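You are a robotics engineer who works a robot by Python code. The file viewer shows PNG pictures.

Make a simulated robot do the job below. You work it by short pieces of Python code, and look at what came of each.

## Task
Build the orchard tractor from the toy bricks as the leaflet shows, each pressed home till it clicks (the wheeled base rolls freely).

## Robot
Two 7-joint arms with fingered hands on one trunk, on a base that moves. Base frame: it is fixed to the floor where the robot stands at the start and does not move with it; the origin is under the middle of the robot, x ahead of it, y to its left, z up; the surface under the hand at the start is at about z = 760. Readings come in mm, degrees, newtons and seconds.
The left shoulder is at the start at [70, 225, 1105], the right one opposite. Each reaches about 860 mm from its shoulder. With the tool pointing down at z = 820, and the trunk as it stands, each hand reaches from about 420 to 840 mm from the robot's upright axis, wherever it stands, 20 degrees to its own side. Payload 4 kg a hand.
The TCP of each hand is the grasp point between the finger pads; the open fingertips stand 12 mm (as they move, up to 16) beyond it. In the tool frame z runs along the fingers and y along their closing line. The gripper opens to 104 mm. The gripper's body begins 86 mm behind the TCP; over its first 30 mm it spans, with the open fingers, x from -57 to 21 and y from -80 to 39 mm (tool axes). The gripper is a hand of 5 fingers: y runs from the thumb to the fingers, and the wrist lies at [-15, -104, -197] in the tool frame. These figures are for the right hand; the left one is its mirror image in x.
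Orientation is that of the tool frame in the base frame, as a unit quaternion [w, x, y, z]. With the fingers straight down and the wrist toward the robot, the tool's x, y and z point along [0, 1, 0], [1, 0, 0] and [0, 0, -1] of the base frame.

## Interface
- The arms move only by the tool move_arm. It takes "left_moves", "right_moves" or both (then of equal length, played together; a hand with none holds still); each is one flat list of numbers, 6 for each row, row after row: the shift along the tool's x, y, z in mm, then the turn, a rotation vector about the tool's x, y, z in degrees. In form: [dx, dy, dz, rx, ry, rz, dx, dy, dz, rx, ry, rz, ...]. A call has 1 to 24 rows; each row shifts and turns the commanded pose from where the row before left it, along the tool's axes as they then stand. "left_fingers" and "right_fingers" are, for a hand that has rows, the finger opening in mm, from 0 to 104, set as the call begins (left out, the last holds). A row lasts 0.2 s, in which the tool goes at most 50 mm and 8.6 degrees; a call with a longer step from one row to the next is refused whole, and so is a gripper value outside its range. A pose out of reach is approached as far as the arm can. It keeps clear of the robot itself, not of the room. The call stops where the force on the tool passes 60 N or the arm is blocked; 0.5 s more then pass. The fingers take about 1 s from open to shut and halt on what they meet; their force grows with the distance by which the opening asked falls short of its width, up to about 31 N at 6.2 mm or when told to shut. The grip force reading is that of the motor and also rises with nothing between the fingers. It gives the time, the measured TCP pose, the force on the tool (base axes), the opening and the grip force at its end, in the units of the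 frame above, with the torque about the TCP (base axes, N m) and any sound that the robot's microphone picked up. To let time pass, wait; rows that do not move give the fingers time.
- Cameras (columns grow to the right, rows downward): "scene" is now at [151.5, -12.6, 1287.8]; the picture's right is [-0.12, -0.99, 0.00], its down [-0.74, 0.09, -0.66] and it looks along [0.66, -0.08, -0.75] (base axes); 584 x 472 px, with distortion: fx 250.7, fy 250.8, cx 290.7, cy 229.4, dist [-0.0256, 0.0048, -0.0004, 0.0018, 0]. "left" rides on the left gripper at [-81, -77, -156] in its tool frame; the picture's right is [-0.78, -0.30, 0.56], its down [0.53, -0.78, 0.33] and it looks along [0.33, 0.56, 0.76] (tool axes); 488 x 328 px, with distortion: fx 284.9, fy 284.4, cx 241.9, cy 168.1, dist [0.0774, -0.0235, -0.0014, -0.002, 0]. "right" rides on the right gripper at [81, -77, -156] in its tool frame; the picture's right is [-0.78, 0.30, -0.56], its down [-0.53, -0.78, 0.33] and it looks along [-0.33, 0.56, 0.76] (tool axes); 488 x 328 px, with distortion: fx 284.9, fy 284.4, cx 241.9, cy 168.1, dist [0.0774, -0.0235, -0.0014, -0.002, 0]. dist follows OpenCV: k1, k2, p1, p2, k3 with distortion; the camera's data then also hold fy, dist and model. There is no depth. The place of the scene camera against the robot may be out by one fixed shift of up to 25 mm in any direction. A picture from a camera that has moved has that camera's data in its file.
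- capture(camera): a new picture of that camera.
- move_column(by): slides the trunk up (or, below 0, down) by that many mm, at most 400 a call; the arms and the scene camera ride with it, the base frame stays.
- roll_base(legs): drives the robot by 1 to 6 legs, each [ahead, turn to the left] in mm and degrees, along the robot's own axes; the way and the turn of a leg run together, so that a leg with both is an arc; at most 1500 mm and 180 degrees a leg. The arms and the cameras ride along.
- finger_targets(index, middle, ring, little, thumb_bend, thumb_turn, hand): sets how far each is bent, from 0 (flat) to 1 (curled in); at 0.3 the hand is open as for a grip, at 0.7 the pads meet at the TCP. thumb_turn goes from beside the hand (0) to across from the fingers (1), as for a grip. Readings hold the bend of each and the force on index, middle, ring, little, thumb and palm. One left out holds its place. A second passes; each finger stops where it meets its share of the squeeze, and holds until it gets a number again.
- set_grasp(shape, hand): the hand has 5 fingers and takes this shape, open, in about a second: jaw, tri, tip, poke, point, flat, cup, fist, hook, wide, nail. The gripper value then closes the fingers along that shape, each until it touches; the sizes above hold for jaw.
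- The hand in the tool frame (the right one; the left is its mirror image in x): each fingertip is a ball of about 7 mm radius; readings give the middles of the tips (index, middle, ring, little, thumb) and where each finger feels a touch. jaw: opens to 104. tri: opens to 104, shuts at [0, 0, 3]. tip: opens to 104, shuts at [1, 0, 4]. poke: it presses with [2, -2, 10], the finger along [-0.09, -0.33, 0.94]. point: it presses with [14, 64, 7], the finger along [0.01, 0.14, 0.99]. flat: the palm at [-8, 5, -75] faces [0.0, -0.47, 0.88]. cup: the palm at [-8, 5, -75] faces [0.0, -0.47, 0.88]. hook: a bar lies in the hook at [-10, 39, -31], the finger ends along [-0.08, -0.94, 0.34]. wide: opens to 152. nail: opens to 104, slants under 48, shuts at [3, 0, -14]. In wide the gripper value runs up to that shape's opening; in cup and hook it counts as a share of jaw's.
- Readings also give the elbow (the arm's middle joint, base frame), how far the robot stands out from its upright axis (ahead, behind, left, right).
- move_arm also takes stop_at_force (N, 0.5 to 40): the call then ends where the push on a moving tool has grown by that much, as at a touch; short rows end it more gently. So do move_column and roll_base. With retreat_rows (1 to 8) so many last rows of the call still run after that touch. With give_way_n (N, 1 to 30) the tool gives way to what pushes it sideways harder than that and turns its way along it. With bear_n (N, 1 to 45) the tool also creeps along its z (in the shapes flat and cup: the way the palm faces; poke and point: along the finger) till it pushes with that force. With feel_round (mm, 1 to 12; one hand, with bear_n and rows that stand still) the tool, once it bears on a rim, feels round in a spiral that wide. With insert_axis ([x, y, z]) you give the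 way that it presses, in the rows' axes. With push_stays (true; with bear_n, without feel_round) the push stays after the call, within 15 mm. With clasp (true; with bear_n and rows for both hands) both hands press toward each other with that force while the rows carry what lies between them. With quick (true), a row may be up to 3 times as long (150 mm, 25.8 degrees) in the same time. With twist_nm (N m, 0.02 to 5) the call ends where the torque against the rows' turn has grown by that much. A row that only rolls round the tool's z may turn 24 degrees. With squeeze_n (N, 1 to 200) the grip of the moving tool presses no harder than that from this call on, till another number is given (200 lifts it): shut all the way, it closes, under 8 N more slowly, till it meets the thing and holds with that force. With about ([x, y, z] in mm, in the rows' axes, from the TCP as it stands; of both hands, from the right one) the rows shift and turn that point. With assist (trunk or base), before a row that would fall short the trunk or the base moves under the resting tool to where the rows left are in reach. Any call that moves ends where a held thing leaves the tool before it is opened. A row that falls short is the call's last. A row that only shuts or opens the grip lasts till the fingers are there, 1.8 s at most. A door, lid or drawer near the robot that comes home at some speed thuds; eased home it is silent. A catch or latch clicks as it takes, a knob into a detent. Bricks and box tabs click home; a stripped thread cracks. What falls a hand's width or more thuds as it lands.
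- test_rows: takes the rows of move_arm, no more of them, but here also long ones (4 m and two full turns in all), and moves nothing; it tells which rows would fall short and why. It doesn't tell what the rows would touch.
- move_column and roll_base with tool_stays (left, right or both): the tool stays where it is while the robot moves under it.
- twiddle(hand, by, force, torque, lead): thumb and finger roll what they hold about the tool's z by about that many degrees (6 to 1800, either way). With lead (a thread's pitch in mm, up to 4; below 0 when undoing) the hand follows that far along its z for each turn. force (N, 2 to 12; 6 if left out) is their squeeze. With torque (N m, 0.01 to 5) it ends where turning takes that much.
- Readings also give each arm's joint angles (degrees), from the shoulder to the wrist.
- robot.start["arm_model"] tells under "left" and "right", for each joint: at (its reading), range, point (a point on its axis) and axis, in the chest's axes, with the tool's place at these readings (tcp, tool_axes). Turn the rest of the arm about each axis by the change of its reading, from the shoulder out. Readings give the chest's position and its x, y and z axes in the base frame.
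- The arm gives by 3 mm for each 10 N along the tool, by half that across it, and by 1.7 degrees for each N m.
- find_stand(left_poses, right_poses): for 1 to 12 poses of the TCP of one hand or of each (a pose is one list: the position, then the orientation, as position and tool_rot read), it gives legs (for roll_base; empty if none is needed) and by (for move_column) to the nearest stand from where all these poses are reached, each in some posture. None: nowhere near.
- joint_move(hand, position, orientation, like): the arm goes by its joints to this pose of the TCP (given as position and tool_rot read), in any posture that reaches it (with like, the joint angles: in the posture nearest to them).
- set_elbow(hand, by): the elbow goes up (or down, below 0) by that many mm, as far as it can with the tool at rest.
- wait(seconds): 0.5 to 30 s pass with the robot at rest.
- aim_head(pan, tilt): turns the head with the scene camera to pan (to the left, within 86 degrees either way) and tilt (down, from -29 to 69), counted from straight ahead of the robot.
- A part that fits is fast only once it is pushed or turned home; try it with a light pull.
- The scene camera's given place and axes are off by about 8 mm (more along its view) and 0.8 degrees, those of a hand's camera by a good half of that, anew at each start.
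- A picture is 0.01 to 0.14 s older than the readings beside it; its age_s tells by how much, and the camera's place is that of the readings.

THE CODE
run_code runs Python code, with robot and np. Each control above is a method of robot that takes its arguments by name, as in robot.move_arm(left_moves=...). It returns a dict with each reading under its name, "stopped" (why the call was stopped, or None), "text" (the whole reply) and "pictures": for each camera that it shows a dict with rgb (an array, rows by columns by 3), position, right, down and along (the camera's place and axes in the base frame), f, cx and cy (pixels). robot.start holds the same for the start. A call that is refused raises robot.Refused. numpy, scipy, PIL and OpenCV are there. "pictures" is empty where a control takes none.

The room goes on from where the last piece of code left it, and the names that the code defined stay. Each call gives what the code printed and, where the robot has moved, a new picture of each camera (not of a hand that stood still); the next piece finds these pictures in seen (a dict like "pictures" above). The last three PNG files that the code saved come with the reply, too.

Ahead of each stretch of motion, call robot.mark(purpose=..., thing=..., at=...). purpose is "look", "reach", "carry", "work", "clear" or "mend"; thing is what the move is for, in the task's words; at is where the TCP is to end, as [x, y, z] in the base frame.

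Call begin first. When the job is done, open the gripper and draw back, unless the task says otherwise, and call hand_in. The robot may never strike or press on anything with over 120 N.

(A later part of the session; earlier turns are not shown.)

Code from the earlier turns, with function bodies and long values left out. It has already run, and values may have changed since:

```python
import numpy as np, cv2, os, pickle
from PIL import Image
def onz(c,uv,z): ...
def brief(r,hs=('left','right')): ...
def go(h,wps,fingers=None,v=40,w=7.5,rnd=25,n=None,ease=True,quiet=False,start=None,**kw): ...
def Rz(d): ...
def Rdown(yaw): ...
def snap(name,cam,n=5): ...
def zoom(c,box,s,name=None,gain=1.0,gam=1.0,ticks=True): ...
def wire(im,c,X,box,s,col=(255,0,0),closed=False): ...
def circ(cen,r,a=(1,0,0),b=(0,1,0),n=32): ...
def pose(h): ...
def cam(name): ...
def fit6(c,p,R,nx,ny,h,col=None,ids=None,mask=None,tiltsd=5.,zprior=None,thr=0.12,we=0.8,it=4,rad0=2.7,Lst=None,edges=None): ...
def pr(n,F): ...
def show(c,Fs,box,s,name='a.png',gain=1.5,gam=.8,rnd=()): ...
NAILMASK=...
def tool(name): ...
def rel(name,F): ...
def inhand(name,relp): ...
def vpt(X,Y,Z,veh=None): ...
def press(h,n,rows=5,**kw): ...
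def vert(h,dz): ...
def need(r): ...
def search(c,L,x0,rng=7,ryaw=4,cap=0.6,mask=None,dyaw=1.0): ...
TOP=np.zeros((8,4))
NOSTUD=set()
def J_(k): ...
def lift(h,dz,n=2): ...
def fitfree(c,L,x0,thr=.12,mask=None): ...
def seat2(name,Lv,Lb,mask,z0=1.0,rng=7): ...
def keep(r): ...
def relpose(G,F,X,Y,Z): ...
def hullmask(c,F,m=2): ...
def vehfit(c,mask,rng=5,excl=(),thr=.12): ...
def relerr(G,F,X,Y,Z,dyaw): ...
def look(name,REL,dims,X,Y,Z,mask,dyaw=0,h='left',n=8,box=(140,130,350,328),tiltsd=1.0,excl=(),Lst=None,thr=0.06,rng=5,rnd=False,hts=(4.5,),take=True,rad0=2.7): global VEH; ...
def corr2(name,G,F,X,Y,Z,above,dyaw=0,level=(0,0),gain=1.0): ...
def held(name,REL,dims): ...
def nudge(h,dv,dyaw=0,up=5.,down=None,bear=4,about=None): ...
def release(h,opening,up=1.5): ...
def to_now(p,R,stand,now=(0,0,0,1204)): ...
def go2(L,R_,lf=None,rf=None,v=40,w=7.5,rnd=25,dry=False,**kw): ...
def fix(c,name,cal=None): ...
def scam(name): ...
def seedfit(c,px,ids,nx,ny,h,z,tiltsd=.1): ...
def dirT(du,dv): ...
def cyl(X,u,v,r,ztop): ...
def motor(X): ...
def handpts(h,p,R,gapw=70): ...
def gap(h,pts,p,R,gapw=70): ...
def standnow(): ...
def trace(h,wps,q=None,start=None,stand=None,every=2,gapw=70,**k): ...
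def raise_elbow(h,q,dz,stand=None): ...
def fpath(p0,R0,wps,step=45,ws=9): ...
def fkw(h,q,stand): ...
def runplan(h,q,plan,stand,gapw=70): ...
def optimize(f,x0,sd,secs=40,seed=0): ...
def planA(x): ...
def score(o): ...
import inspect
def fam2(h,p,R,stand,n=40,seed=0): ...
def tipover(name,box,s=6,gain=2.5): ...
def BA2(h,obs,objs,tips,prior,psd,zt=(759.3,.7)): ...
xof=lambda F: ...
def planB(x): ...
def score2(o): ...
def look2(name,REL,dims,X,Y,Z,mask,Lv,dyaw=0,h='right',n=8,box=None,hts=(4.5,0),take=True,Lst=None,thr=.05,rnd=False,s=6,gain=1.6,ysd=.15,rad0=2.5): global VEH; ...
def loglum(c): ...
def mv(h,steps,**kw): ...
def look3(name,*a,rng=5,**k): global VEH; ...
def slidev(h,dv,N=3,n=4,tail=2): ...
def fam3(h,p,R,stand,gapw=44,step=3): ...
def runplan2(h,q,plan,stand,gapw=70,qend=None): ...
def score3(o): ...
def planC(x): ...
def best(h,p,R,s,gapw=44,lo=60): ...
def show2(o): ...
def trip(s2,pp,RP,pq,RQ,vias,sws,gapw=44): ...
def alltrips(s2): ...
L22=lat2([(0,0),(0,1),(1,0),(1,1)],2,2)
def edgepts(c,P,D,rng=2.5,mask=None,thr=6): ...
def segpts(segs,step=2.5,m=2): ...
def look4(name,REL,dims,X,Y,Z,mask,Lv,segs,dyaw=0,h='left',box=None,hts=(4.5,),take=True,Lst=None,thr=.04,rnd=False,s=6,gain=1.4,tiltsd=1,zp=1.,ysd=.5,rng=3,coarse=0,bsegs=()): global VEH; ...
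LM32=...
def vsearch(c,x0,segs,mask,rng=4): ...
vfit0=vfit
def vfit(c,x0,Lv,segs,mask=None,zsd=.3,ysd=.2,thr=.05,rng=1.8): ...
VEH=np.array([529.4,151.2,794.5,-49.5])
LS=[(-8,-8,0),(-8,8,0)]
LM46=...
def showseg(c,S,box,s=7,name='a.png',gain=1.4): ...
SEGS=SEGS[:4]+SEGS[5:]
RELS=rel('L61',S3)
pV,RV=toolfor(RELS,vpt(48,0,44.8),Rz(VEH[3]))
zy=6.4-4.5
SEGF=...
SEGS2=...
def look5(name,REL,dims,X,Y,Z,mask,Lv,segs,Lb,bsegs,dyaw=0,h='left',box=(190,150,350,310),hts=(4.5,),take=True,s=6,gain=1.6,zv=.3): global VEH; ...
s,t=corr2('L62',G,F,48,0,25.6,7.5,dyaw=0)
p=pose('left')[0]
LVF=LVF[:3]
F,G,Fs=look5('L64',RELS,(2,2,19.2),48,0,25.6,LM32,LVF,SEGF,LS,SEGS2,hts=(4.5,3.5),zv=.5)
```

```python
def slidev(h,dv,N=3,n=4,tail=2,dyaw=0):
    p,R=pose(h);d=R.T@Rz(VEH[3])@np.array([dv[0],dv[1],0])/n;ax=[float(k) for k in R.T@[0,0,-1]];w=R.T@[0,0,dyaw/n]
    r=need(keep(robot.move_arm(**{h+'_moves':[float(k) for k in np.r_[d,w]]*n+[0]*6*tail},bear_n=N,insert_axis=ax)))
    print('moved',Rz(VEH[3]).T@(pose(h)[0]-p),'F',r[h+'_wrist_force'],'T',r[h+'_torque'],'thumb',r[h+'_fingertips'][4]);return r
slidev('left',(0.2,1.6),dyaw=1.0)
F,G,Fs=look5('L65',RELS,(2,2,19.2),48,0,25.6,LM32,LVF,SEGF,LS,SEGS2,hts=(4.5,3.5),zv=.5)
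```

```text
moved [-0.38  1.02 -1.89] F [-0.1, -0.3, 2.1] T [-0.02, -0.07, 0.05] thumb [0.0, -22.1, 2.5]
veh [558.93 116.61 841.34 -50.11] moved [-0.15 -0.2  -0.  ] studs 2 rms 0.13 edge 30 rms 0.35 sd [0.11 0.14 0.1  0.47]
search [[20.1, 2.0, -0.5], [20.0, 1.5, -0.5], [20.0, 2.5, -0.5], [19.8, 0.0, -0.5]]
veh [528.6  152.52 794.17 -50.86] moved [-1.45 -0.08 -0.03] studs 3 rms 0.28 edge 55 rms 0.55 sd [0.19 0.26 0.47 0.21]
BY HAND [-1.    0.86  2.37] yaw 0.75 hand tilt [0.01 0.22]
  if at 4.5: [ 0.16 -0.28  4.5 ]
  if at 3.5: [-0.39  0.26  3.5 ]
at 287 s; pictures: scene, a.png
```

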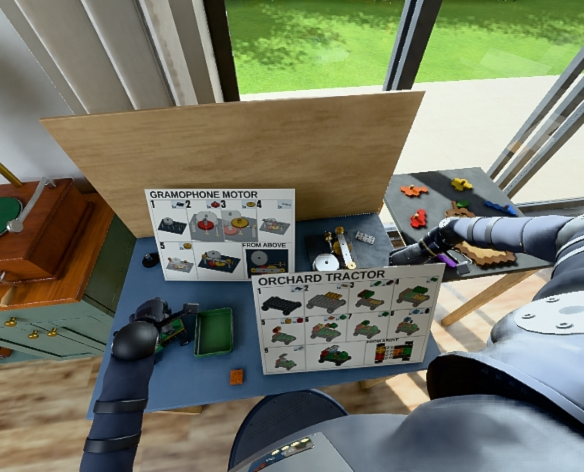

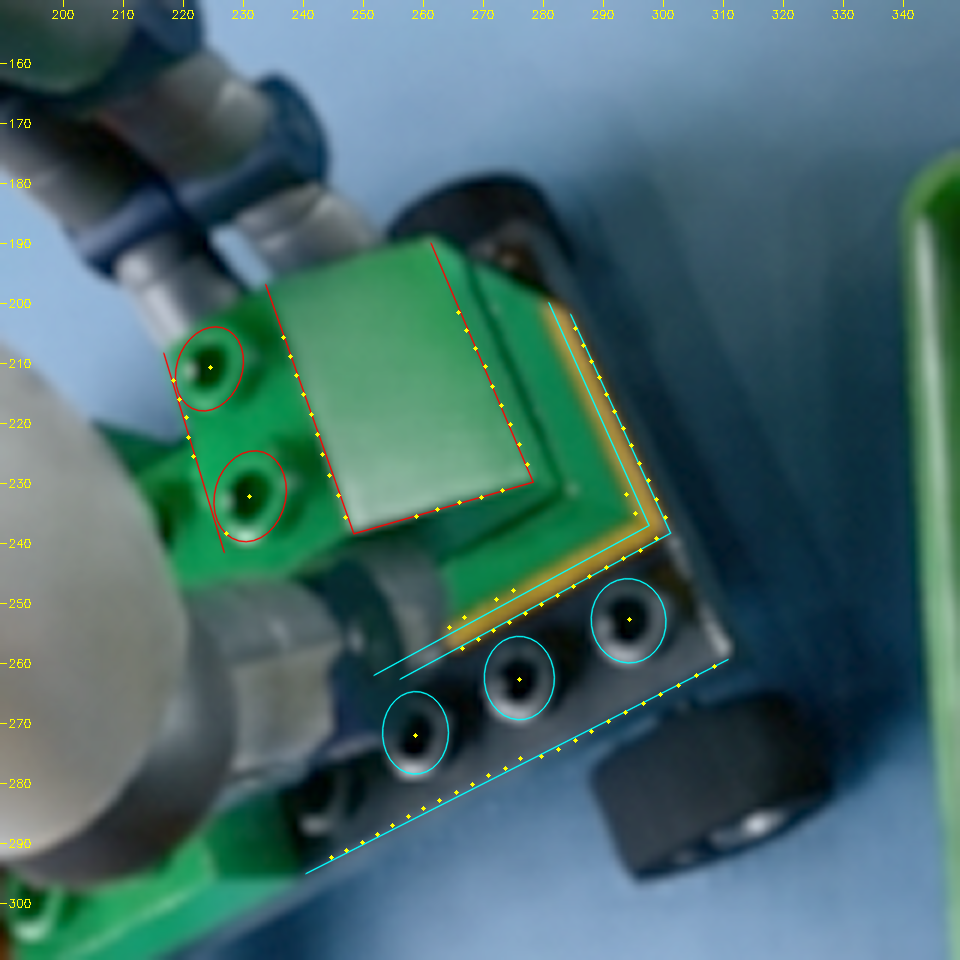

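```python
p=pose('left')[0];r=press('left',18,rows=7);print(pose('left')[0]-p)
F,G,Fs=look5('L66',RELS,(2,2,19.2),48,0,25.6,LM32,LVF,SEGF,LS,SEGS2,hts=(2,0),zv=.5)
```

```text
!!! 288.8 heard: click
t 288.8 stopped: None | base [233.4, -259.3, 30.6] chest z 1326.2
  left [558.5, 118.7, 829.6] [0.001, 0.427, 0.904, 0.004] F [-3.1, -2.9, 19.2] T [-0.06, 0.08, -0.02] gap 25.6 grip 20.0 ff [9.0, 9.5, 0.1, 0.0, 22.2, 0.0] J [-1.8, 11.7, -21.9, 104.3, -10.7, -66.9, 35.7]
  >> left joints allow a turn about the tool's z of: [230.0, -40.0]
  >> heard: click
[[-7.9, 19.2, 4.6], [8.7, 18.7, 2.9], [24.9, -4.1, -66.4], [37.2, -5.1, -70.8], [0.0, -22.1, 2.5]] [[-7.7, 14.1, 4.5], [9.1, 14.9, 3.2], None, None, [-0.4, -16.8, 3.6]]
[ 1.17 -1.25 -4.01]
veh [559.79 115.98 837.37 -50.02] moved [-0.8   0.03  0.03] studs 2 rms 0.24 edge 33 rms 0.55 sd [0.12 0.16 0.11 0.5 ]
search [[19.6, 3.0, 0.0], [19.5, 2.5, 0.0], [19.4, 1.0, 0.0], [19.3, 3.5, 0.0]]
veh [529.42 151.37 794.09 -50.88] moved [-1.6  -0.09 -0.11] studs 3 rms 0.38 edge 53 rms 0.55 sd [0.15 0.26 0.48 0.16]
BY HAND [-1.38  1.23 -1.52] yaw 0.85 hand tilt [-0.21 -0.3 ]
  if at 2.0: [ 0.54 -0.68  2.  ]
  if at 0.0: [-0.55  0.4   0.  ]
at 289 s; pictures: scene, left, a.png
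```

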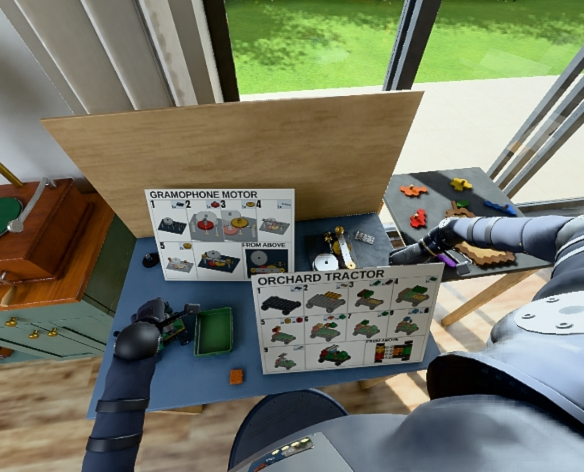

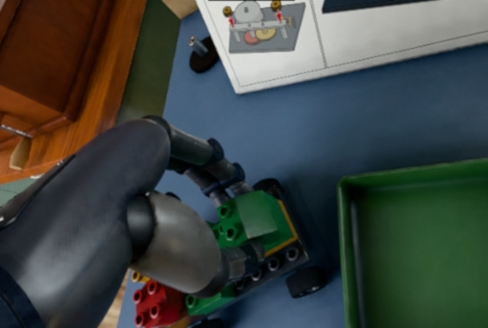

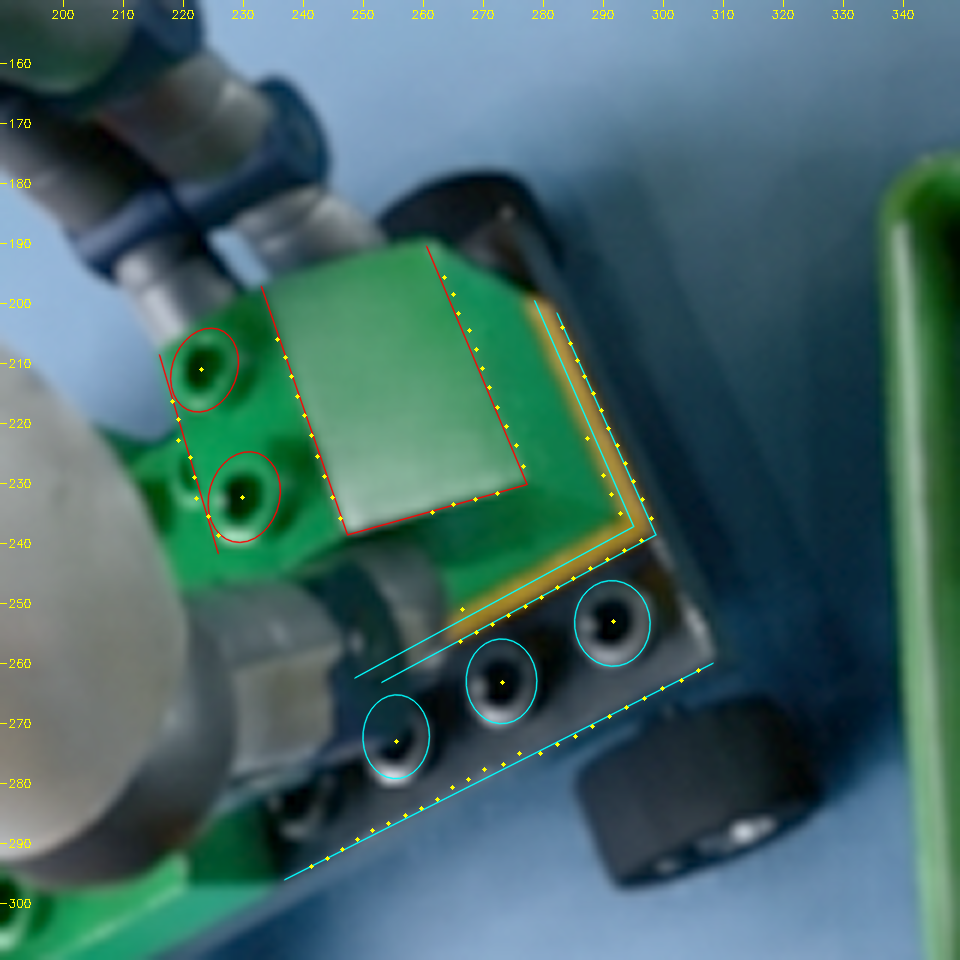

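```python
TOP[6,1:3]=44.8;TOP[7,1:3]=36;NOSTUD|={(7,1),(7,2)}
p,R=pose('left')
robot.mark(purpose='clear',thing='green slope brick',at=[float(k) for k in p+[0,0,35]])
release('left',46)
lift('left',32,n=2)
c=snap('L67','left',8);c=cam('L67');G=vehfit(c,LM46,rng=5,thr=.05);pr('veh',G);VEH=np.r_[G['p'][:2],794.5,G['yaw']]
po=np.array([457.6,-71.3,754.]);Ro=Rdown(10)
robot.mark(purpose='reach',thing='orange 2x2 plate',at=[float(k) for k in po])
wps=[(np.array([500,20,870.]),Rdown(25)),(po+[0,0,62],Ro)];trace('left',wps+[(po,Ro)],every=2,gapw=104)
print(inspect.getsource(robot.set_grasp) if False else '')
```

```text
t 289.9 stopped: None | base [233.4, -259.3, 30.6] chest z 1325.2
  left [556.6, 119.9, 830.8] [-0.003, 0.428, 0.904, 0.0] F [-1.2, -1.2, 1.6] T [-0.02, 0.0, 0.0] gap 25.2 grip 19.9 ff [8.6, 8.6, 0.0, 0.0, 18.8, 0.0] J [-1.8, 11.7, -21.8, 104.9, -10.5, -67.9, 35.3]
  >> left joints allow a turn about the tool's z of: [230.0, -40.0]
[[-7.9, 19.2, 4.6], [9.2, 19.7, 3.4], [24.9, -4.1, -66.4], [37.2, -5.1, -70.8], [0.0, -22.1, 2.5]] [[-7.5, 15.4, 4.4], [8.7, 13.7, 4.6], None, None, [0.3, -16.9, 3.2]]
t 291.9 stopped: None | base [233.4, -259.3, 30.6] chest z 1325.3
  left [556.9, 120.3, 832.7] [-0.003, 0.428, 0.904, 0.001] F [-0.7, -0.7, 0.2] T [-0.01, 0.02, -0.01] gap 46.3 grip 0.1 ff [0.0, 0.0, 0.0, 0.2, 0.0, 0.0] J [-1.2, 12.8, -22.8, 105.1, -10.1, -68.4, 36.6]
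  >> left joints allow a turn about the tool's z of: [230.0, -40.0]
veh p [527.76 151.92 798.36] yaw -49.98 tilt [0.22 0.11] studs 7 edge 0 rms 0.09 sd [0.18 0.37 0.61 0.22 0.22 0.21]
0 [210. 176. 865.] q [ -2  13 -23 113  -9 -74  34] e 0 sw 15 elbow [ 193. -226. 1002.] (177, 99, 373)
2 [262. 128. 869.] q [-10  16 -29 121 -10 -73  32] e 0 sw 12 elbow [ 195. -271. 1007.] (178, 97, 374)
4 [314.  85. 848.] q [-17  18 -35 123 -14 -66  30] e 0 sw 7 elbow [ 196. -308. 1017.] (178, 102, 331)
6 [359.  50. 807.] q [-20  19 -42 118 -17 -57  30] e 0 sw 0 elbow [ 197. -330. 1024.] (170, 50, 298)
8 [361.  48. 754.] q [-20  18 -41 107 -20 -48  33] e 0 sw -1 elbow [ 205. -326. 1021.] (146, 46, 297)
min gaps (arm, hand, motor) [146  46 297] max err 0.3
at 293 s; pictures: scene, left
```

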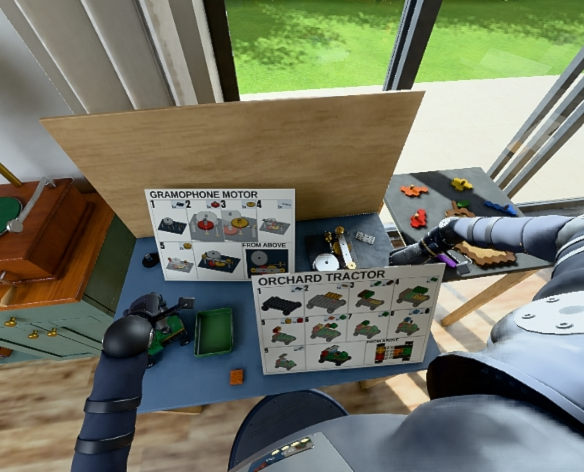

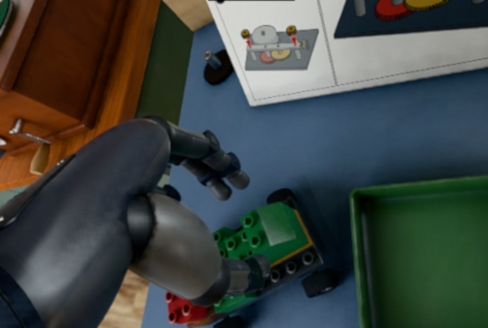

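```python
wps=[(np.array([500,20,870.]),Rdown(25)),(po+[0,0,72],Ro)]
r=need(go('left',wps,v=38))
r=need(keep(robot.set_grasp(shape='nail',hand='left')));brief(r,('left',))
r=need(go('left',[(po+[0,0,30],Ro)],fingers=43,v=10));print(r['left_fingertips'])
c=snap('L68','left',8);c=cam('L68')
x_,sc=search(c,L22,np.r_[po[:2],769.8,10],rng=6,ryaw=5,mask=NAILMASK);O1=fit6(c,x_[:3],Rz(x_[3]),2,2,6.4,tiltsd=.1,zprior=(769.8,.7),thr=.04,mask=NAILMASK);pr('or',O1)
show(c,[O1],(190,160,330,300),6,'a.png',gain=1.5,gam=.7);
```

```text
t 294.6 stopped: None | base [233.4, -259.3, 30.6] chest z 1325.3
  left [458.6, -73.4, 827.0] [0.001, 0.642, 0.767, 0.002] F [0.2, -0.9, -0.4] T [-0.03, -0.01, 0.0] gap 46.3 grip 0.0 ff [0.1, 0.0, 0.0, 0.0, 0.0, 0.1] J [-20.3, 19.0, -42.4, 121.4, -17.9, -60.5, 29.4]
  >> left joints allow a turn about the tool's z of: [290.0, -40.0]
t 295.5 stopped: None | base [233.4, -259.3, 30.6] chest z 1325.3
  left [458.7, -72.9, 827.3] [0.001, 0.641, 0.768, 0.002] F [0.2, 0.2, -0.5] T [0.0, -0.01, 0.01] gap 90.7 grip 0.1 ff [0.0, 0.0, 0.0, 0.0, 0.1, 0.1] J [-20.3, 19.1, -42.3, 121.4, -17.8, -60.6, 29.4]
t 297.5 stopped: None | base [233.4, -259.3, 30.6] chest z 1325.3
  left [455.8, -69.5, 784.3] [0.0, 0.643, 0.766, -0.002] F [-0.1, 0.1, 0.1] T [0.01, -0.01, 0.0] gap 40.9 grip 0.1 ff [0.0, 0.0, 0.0, 0.0, 0.1, 0.0] J [-20.0, 19.1, -41.6, 113.3, -17.8, -53.0, 31.1]
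  >> left joints allow a turn about the tool's z of: [280.0, -40.0]
[[-0.9, 25.2, -15.7], [9.0, -4.4, -47.8], [25.6, -7.1, -55.7], [35.1, -7.8, -61.8], [-1.8, -27.9, -14.4]]
or p [458.1  -70.76 769.98] yaw 10.84 tilt [-0. -0.] studs 3 edge 0 rms 0.08 sd [0.3  0.39 0.7  0.1  0.1  0.59]
at 297 s; pictures: scene, left, a.png
```

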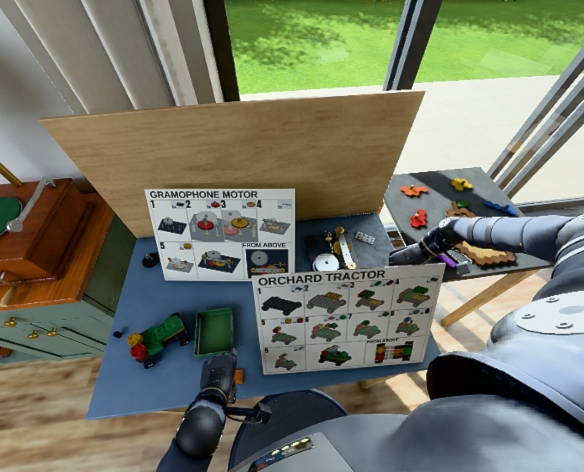

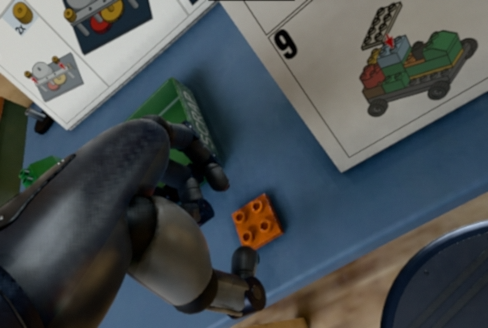

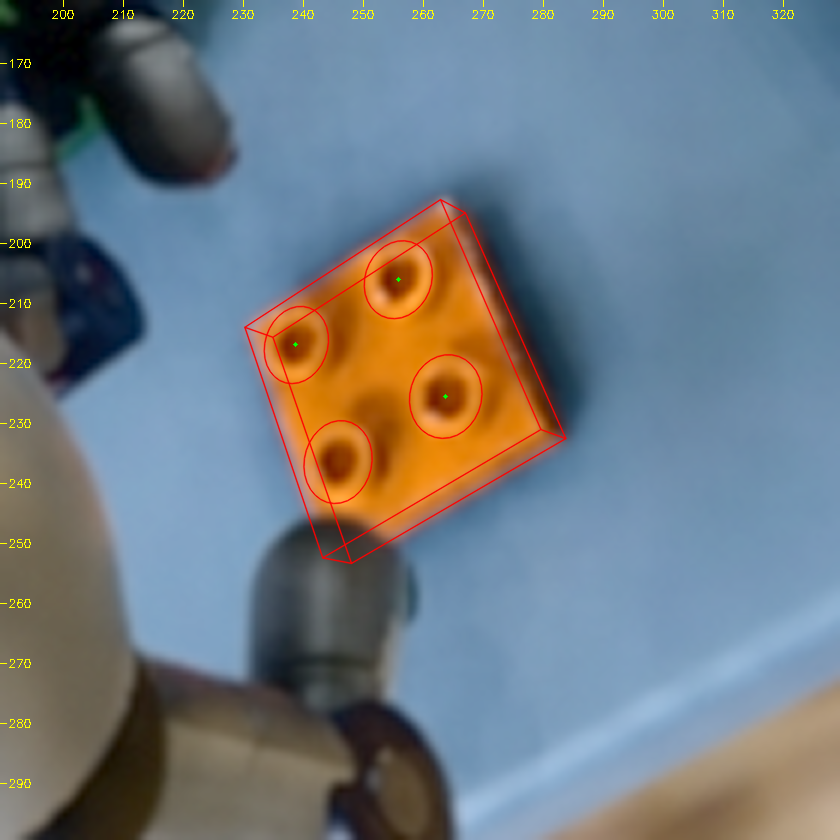

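```python
zoom(c,(350,0,488,125),7,'c.png',gain=1.5,gam=.8)
Ro=Rdown(O1['yaw']);po=np.r_[O1['p'][:2],759]-Ro@[-1.3,-1.3,0]
r=need(go('left',[(po+[0,0,10],Ro),(po,Ro)],v=9,rnd=4));print(Ro.T@(pose('left')[0]-po))
r=need(press('left',3,rows=3))
c=snap('L69','left',8);c=cam('L69');O2=fit6(c,O1['p'],O1['R'],2,2,6.4,tiltsd=.1,zprior=(769.8,.7),thr=.04);pr('or',O2)
p,R=tool('L69');print([((p+R@t-O2['p'])@O2['R']).round(1) for t in np.array(r['left_fingertips'])[[0,4]]])
show(c,[O2],(170,150,310,290),6,'a.png',gain=1.5,gam=.7);
```

```text
t 298.9 stopped: None | base [233.4, -259.3, 30.6] chest z 1325.3
  left [459.0, -68.7, 759.2] [0.0, 0.64, 0.769, -0.003] F [0.5, -0.2, 0.2] T [0.03, -0.01, 0.02] gap 42.8 grip 0.0 ff [0.0, 0.1, 0.0, 0.0, 0.0, 0.0] J [-19.6, 17.9, -41.1, 108.0, -18.9, -48.9, 32.5]
  >> left joints allow a turn about the tool's z of: [280.0, -40.0]
[ 0.64 -0.52  0.5 ]
t 299.7 stopped: None | base [233.4, -259.3, 30.6] chest z 1325.3
  left [459.1, -68.3, 755.5] [0.0, 0.64, 0.769, -0.003] F [0.3, 0.3, -0.1] T [0.04, 0.0, 0.04] gap 42.8 grip 0.0 ff [0.0, 0.0, 0.0, 0.1, 0.0, 0.1] J [-19.6, 17.8, -41.1, 107.3, -19.1, -48.3, 32.6]
  >> left joints allow a turn about the tool's z of: [280.0, -40.0]
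[[-1.7, 29.4, -14.1], [9.0, -3.5, -46.9], [24.8, -6.6, -55.6], [37.3, -8.2, -61.9], [-1.3, -28.8, -14.5]] None
or p [457.82 -70.91 769.86] yaw 11.00 tilt [ 0. -0.] studs 4 edge 0 rms 0.12 sd [0.27 0.41 0.62 0.1  0.1  0.51]
[array([30.4,  0.5, -1.1]), array([-27.8,   1.4,  -0.5])]
at 300 s; pictures: scene, left, c.png, a.png
```

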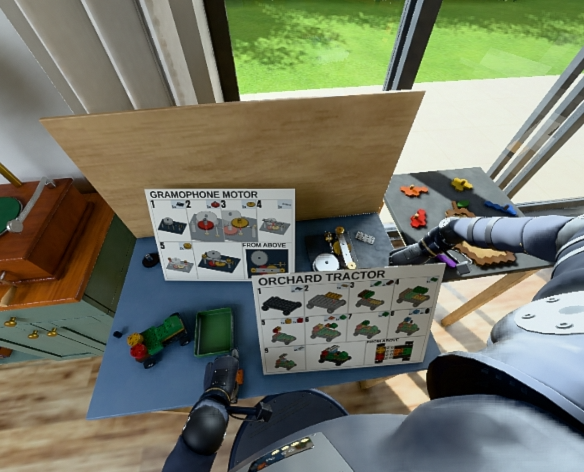

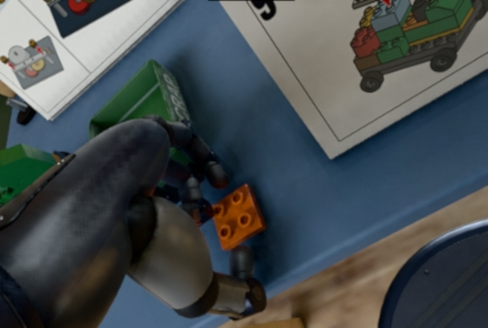

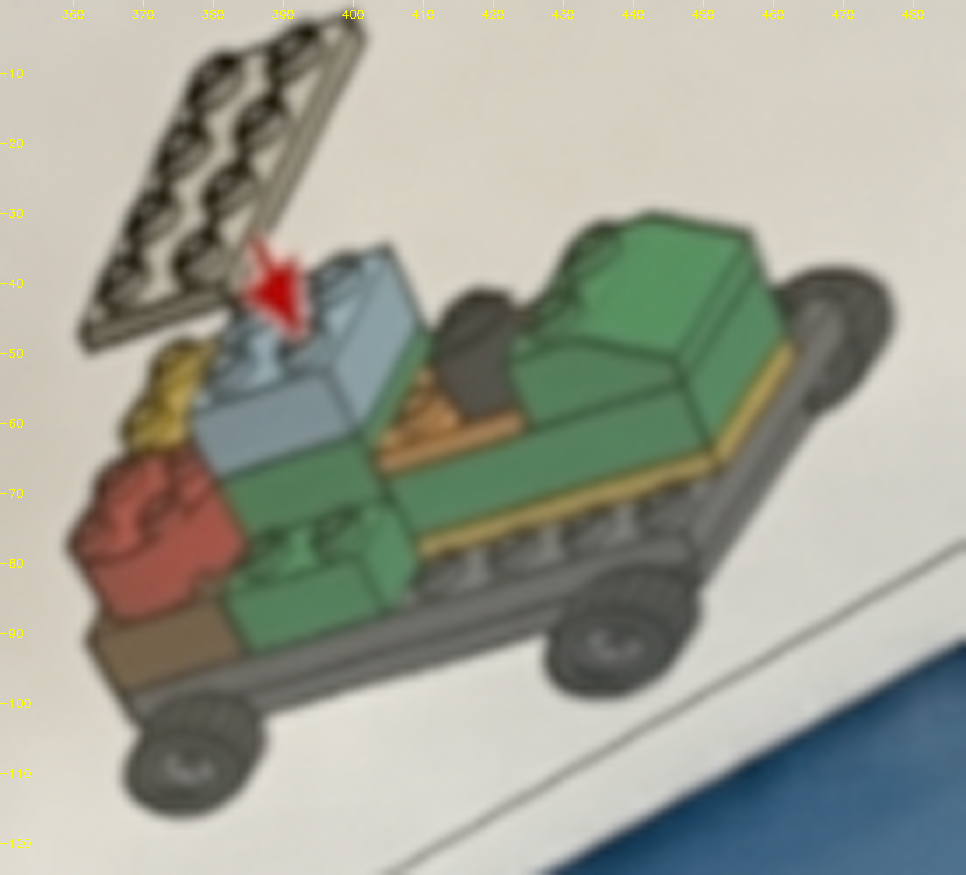

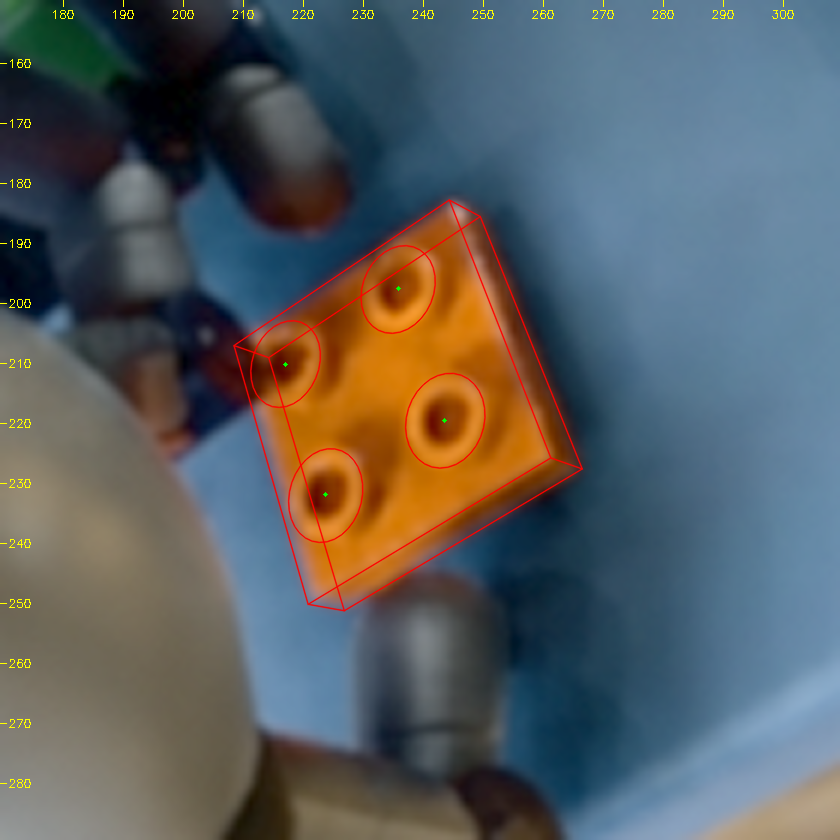

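```python
r=need(press('left',3,rows=3))
r=need(press('left',3,rows=2,left_fingers=0,squeeze_n=6))
robot.mark(purpose='carry',thing='orange 2x2 plate',at=[float(k) for k in vpt(16,0,16)])
r=need(keep(robot.move_arm(left_moves=vert('left',8)*3)));brief(r,('left',));print(r['left_fingertips'],r.get('left_touch'))
c=snap('L70','left',8);c=cam('L70');p,R=tool('L70');p0=O2['p']+(p-tool('L69')[0])
x_,sc=search(c,L22,np.r_[p0,O2['yaw']],rng=4,ryaw=6);O3=fit6(c,x_[:3],Rz(x_[3]),2,2,6.4,tiltsd=5,zprior=(p0[2]+1.5,2),thr=.04);pr('or',O3);RELO=rel('L70',O3);print(RELO)
show(c,[O3],(170,150,310,290),6,'a.png',gain=1.5,gam=.7);
```

```text
t 300.5 stopped: None | base [233.4, -259.3, 30.6] chest z 1325.4
  left [459.3, -67.3, 752.7] [0.001, 0.64, 0.769, -0.002] F [0.7, -0.7, 2.7] T [0.05, -0.03, 0.01] gap 42.8 grip 0.1 ff [2.0, 0.1, 0.1, 0.1, 0.7, 0.0] J [-19.5, 17.7, -41.0, 106.7, -19.1, -47.7, 32.8]
  >> left joints allow a turn about the tool's z of: [280.0, -40.0]
[[-1.3, 27.6, -14.2], [9.0, -3.5, -46.9], [24.8, -6.6, -55.6], [37.3, -8.2, -61.9], [-1.3, -28.8, -14.5]] [[-5.1, 24.7, -6.7], None, None, None, [3.5, -22.6, -8.0]]
t 301.4 stopped: None | base [233.4, -259.3, 30.6] chest z 1325.3
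  left [459.4, -69.2, 752.8] [0.001, 0.64, 0.769, -0.001] F [1.2, 0.9, 2.3] T [-0.03, -0.01, 0.02] gap 31.7 grip 0.1 ff [2.3, 0.1, 0.0, 0.1, 1.0, 0.0] J [-19.5, 17.6, -41.0, 106.6, -19.3, -47.6, 32.9]
  >> left joints allow a turn about the tool's z of: [280.0, -40.0]
[[-2.8, 20.3, -13.7], [9.0, -3.5, -46.9], [24.8, -6.6, -55.6], [37.3, -8.2, -61.9], [-1.7, -26.4, -15.2]] [[-6.0, 14.5, -8.2], None, None, None, [-0.4, -24.9, -7.6]]
t 302.5 stopped: None | base [233.4, -259.3, 30.6] chest z 1325.3
  left [458.5, -67.5, 774.7] [0.002, 0.64, 0.769, -0.002] F [-0.6, -0.7, -0.8] T [0.0, -0.02, -0.02] gap 14.8 grip 0.2 ff [0.0, 0.0, 0.0, 0.0, 0.1, 0.0] J [-20.2, 18.5, -40.9, 111.7, -18.2, -51.4, 31.5]
  >> left joints allow a turn about the tool's z of: [280.0, -40.0]
[[-3.3, 9.6, -14.3], [8.6, -4.7, -48.8], [24.9, -7.3, -56.4], [36.6, -8.3, -63.0], [-1.4, -19.7, -14.8]] None
or p [461.42 -74.69 791.44] yaw 4.95 tilt [-0. -0.] studs 1 edge 0 rms 0.00 sd [14.88 12.56  2.    4.99  4.99 98.11]
(array([ -7.1 ,   2.08, -16.57]), array([[-0.1 ,  1.  , -0.01],
       [ 1.  ,  0.1 , -0.  ],
       [ 0.  , -0.01, -1.  ]]))
at 303 s; pictures: scene, left, a.png
```

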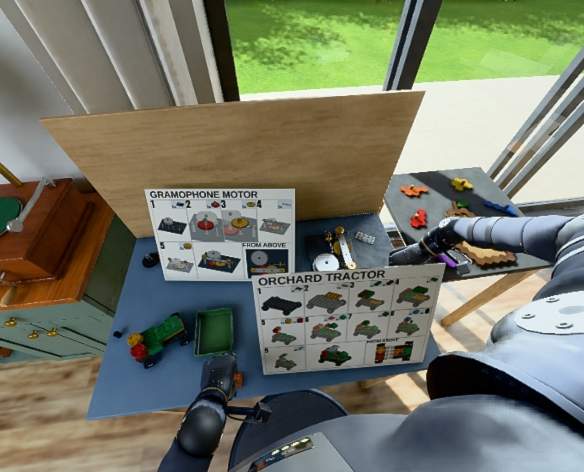

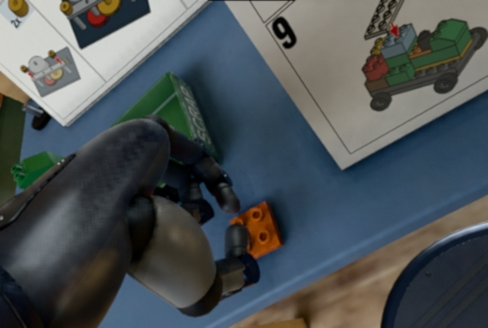

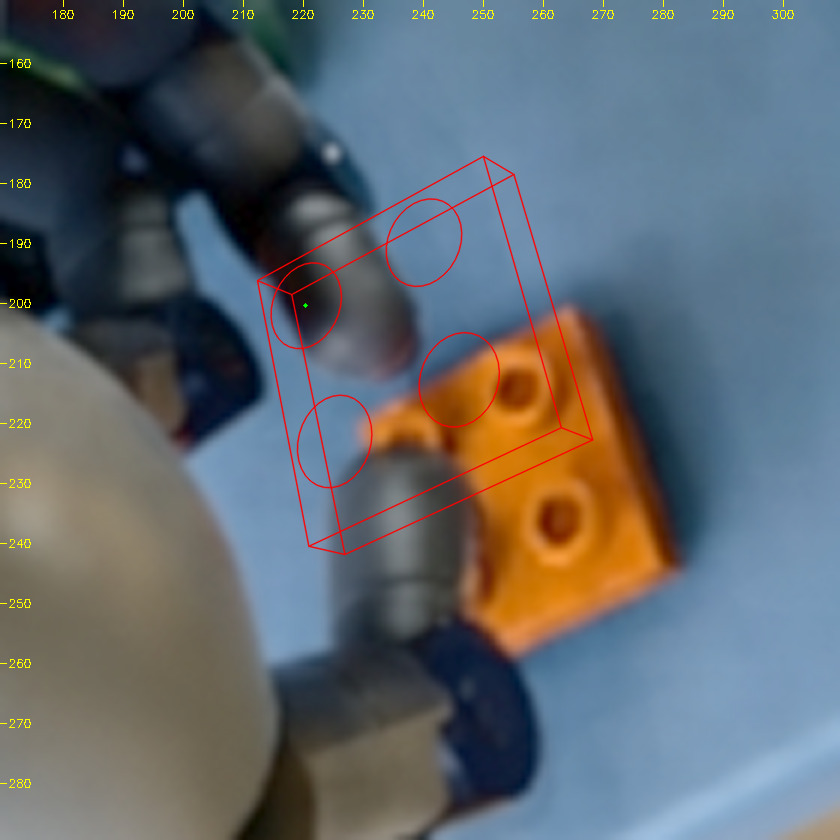

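```python
O3=fit6(c,O2['p']+Rz(11)@[-4.5,0,0],O2['R'],2,2,6.4,tiltsd=.1,zprior=(769.8,.3),thr=.04,ids=[(0,0),(1,0)]);pr('or',O3)
SEGO=[((-15.9,-15.9,-4.5),(15.9,-15.9,-4.5)),((15.9,-15.9,-4.5),(15.9,12,-4.5)),((-15.9,-15.9,-10.9),(-15.9,2,-10.9))]
O3=vfit0(c,xof(O3),[(-8,-8,0),(8,-8,0)],SEGO[1:],None,zsd=.2,ysd=3,rng=2);showseg(c,O3,(200,170,310,280))
Ro=Rdown(O3['yaw']);po=np.r_[O3['p'][:2],756]-Ro@[-1.3,-.6,0];print(po)
```

```text
or p [453.4  -71.77 769.8 ] yaw 11.00 tilt [ 0. -0.] studs 0 edge 0 rms 0.00 sd [100.  100.    0.3   0.1   0.1 100. ]
veh [454.04 -71.7  769.81   8.77] moved [ 0.63 -0.03  0.01] studs 0 rms 0.00 edge 6 rms 0.46 sd [ 4.52 29.66  0.2   1.95]
[454.43 -70.32 756.  ]
at 303 s; pictures: a.png
```

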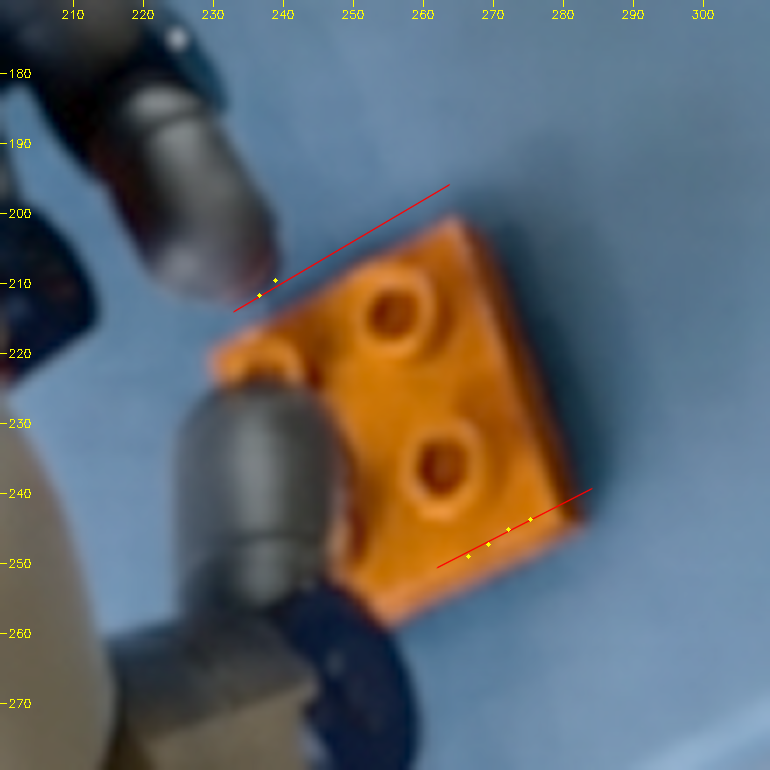

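```python
O3=seedfit(c,[(255.6,214.3),(262.5,236.2)],[(1,0),(0,0)],2,2,6.4,769.8);pr('or',O3)
print([((k-O3['p'])@O3['R']).round(1) for k in onz(c,[(264.5,200.5),(229,221),(279.5,243.5)],765.3)])
show(c,[O3],(200,170,310,280),7,'a.png',gain=1.5,gam=.7);print(pose('left'))
```

```text
or p [450.68 -71.07 769.45] yaw 8.10 tilt [0. 0.] studs 3 edge 0 rms 0.07 sd [0.43 0.66 1.17 0.1  0.1  0.57]
[array([ 15.8, -16.2,  -4.2]), array([15.6, 15.8, -4.2]), array([-15.7, -15.8,  -4.2])]
(array([458.1 , -68.17, 774.83]), array([[-0.18,  0.98,  0.  ],
       [ 0.98,  0.18, -0.  ],
       [-0.01, -0.  , -1.  ]]))
at 303 s; pictures: a.png
```

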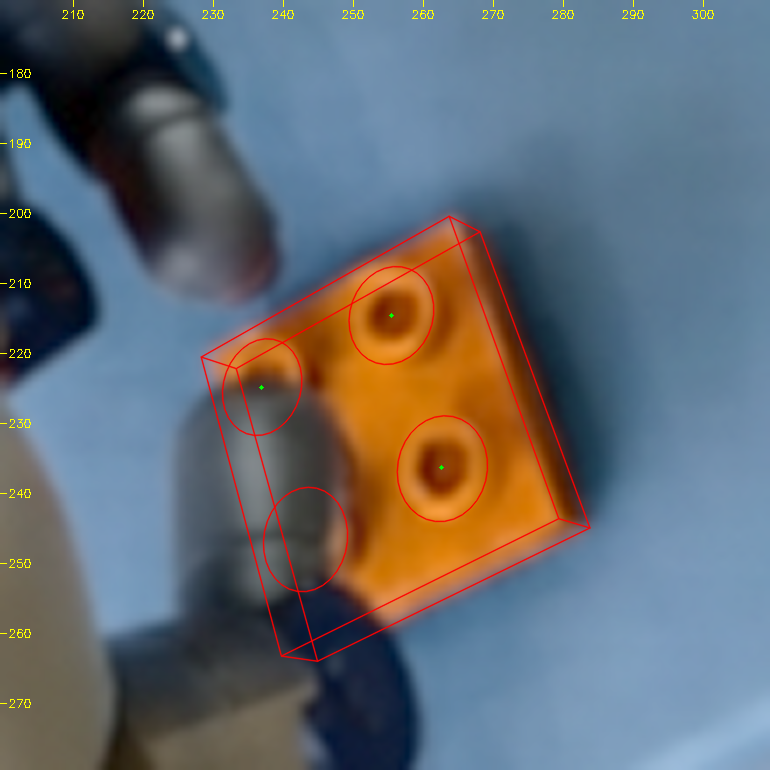

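```python
Ro=Rdown(O3['yaw']);po=np.r_[O3['p'][:2],755]-Ro@[-2,-1.5,0]
robot.mark(purpose='mend',thing='orange 2x2 plate',at=[float(k) for k in po])
r=need(go('left',[(po+[0,0,16],Ro)],fingers=44,n=5,ease=False,squeeze_n=20));print(r['left_fingertips'])
assert r['left_finger_gap']>38
r=need(go('left',[(po,Ro)],v=8))
r=need(press('left',3,rows=4))
c=snap('L71','left',8);c=cam('L71');O2=fit6(c,O3['p'],O3['R'],2,2,6.4,tiltsd=.1,zprior=(769.8,.7),thr=.04);pr('or',O2)
p,R=tool('L71');print([((p+R@t-O2['p'])@O2['R']).round(1) for t in np.array(r['left_fingertips'])[[0,4]]])
show(c,[O2],(170,150,310,290),6,'a.png',gain=1.5,gam=.7);
```

```text
t 304.1 stopped: None | base [233.4, -259.3, 30.6] chest z 1325.3
  left [453.7, -66.8, 770.6] [-0.002, 0.653, 0.757, 0.002] F [-0.8, 0.4, 0.3] T [-0.01, 0.0, -0.02] gap 43.7 grip 0.0 ff [0.0, 0.0, 0.0, 0.1, 0.1, 0.0] J [-20.0, 19.8, -41.5, 111.3, -17.4, -50.3, 30.4]
  >> left joints allow a turn about the tool's z of: [280.0, -40.0]
[[-2.1, 28.7, -13.1], [9.0, -3.8, -47.3], [25.4, -6.3, -55.5], [36.0, -8.3, -62.1], [-1.2, -29.8, -15.6]]
t 305.0 stopped: None | base [233.4, -259.3, 30.6] chest z 1325.3
  left [451.9, -69.6, 755.0] [0.001, 0.656, 0.754, -0.002] F [-0.1, -0.6, 0.3] T [-0.02, 0.01, -0.01] gap 43.7 grip 0.0 ff [0.0, 0.0, 0.0, 0.0, 0.0, 0.0] J [-19.9, 19.5, -41.6, 108.1, -17.5, -47.1, 31.0]
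  >> left joints allow a turn about the tool's z of: [280.0, -40.0]
t 306.1 stopped: None | base [233.4, -259.3, 30.6] chest z 1325.3
  left [452.0, -70.2, 753.4] [0.003, 0.656, 0.755, 0.0] F [0.4, 0.2, 1.5] T [0.0, -0.01, 0.0] gap 43.9 grip 0.1 ff [2.0, 0.0, 0.0, 0.0, 0.8, 0.1] J [-19.9, 19.3, -41.5, 107.6, -17.8, -46.5, 31.1]
  >> left joints allow a turn about the tool's z of: [280.0, -40.0]
[[-1.4, 29.5, -14.5], [9.0, -3.8, -47.3], [25.4, -6.3, -55.5], [36.0, -8.3, -62.1], [-1.2, -29.8, -15.6]] [[-5.1, 26.4, -6.4], None, None, None, [2.9, -24.4, -7.2]]
or p [449.87 -70.2  770.04] yaw 8.29 tilt [ 0.01 -0.01] studs 4 edge 0 rms 0.18 sd [0.32 0.45 0.67 0.1  0.1  0.6 ]
[array([31. , -1.7, -2.3]), array([-28.3,  -1.2,  -1.4])]
at 306 s; pictures: scene, left, a.png
```

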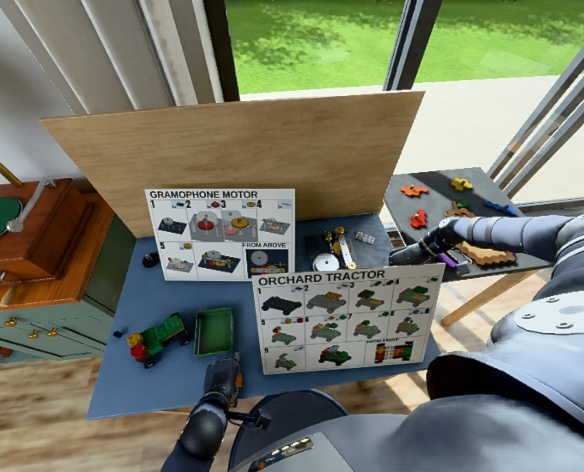

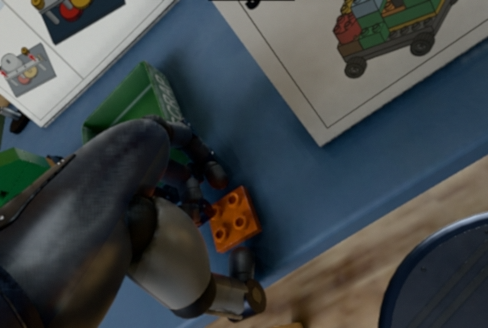

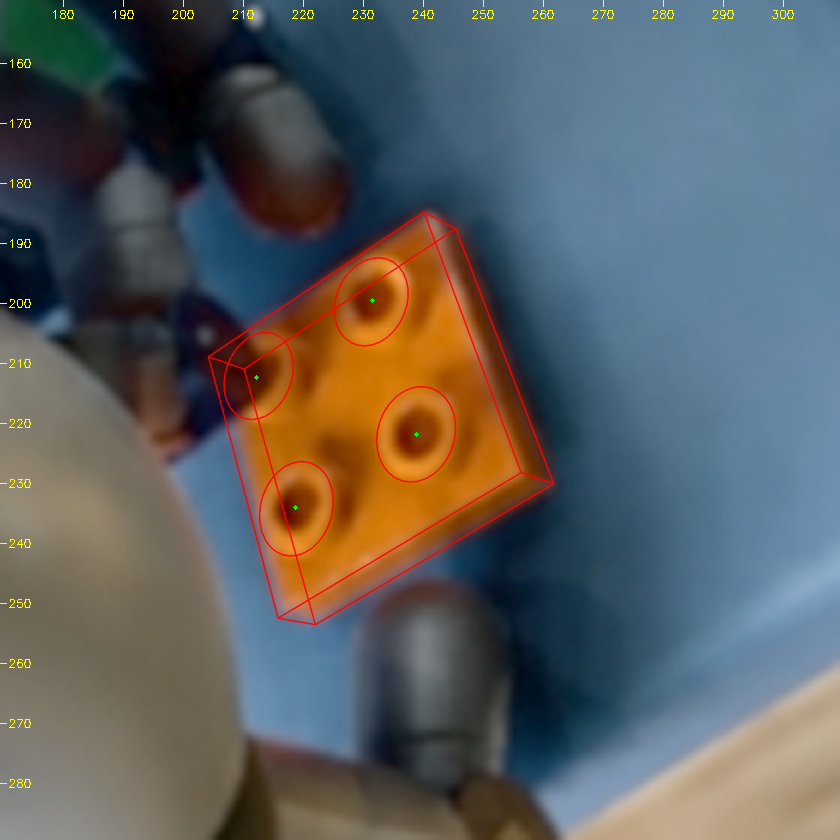

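```python
r=need(press('left',3,rows=10,left_fingers=0,squeeze_n=6))
if r['left_gripper_force']<4: r=need(press('left',3,rows=5))
c=snap('L72','left',8);c=cam('L72');x_,sc=search(c,L22,xof(O2),rng=5,ryaw=6);O3=fit6(c,x_[:3],Rz(x_[3]),2,2,6.4,tiltsd=5,zprior=(770,1.5),thr=.04);pr('or',O3);RELO=rel('L72',O3);print(RELO)
show(c,[O3],(170,150,310,290),6,'a.png',gain=1.5,gam=.7);
```

```text
t 308.5 stopped: None | base [233.4, -259.3, 30.6] chest z 1325.3
  left [450.6, -71.1, 753.9] [0.002, 0.656, 0.754, -0.003] F [-0.3, 0.8, 2.6] T [0.01, -0.01, -0.02] gap 25.6 grip 6.1 ff [7.4, 0.1, 0.0, 0.0, 6.7, 0.0] J [-20.0, 19.4, -41.6, 107.8, -17.7, -46.8, 31.0]
  >> left joints allow a turn about the tool's z of: [280.0, -40.0]
[[-2.5, 17.0, -12.4], [9.5, -3.0, -56.2], [23.2, -8.3, -62.6], [36.1, -7.0, -68.2], [-1.4, -25.4, -13.6]] [[-1.0, 11.1, -9.9], None, None, None, [-0.8, -19.0, -10.0]]
or p [447.01 -72.69 770.3 ] yaw 6.47 tilt [ 0.59 -0.12] studs 4 edge 0 rms 0.05 sd [0.48 0.68 1.05 1.06 1.09 0.56]
(array([ -0.73,  -4.13, -16.94]), array([[-0.03,  1.  , -0.01],
       [ 1.  ,  0.03,  0.01],
       [ 0.01, -0.01, -1.  ]]))
at 309 s; pictures: scene, left, a.png
```

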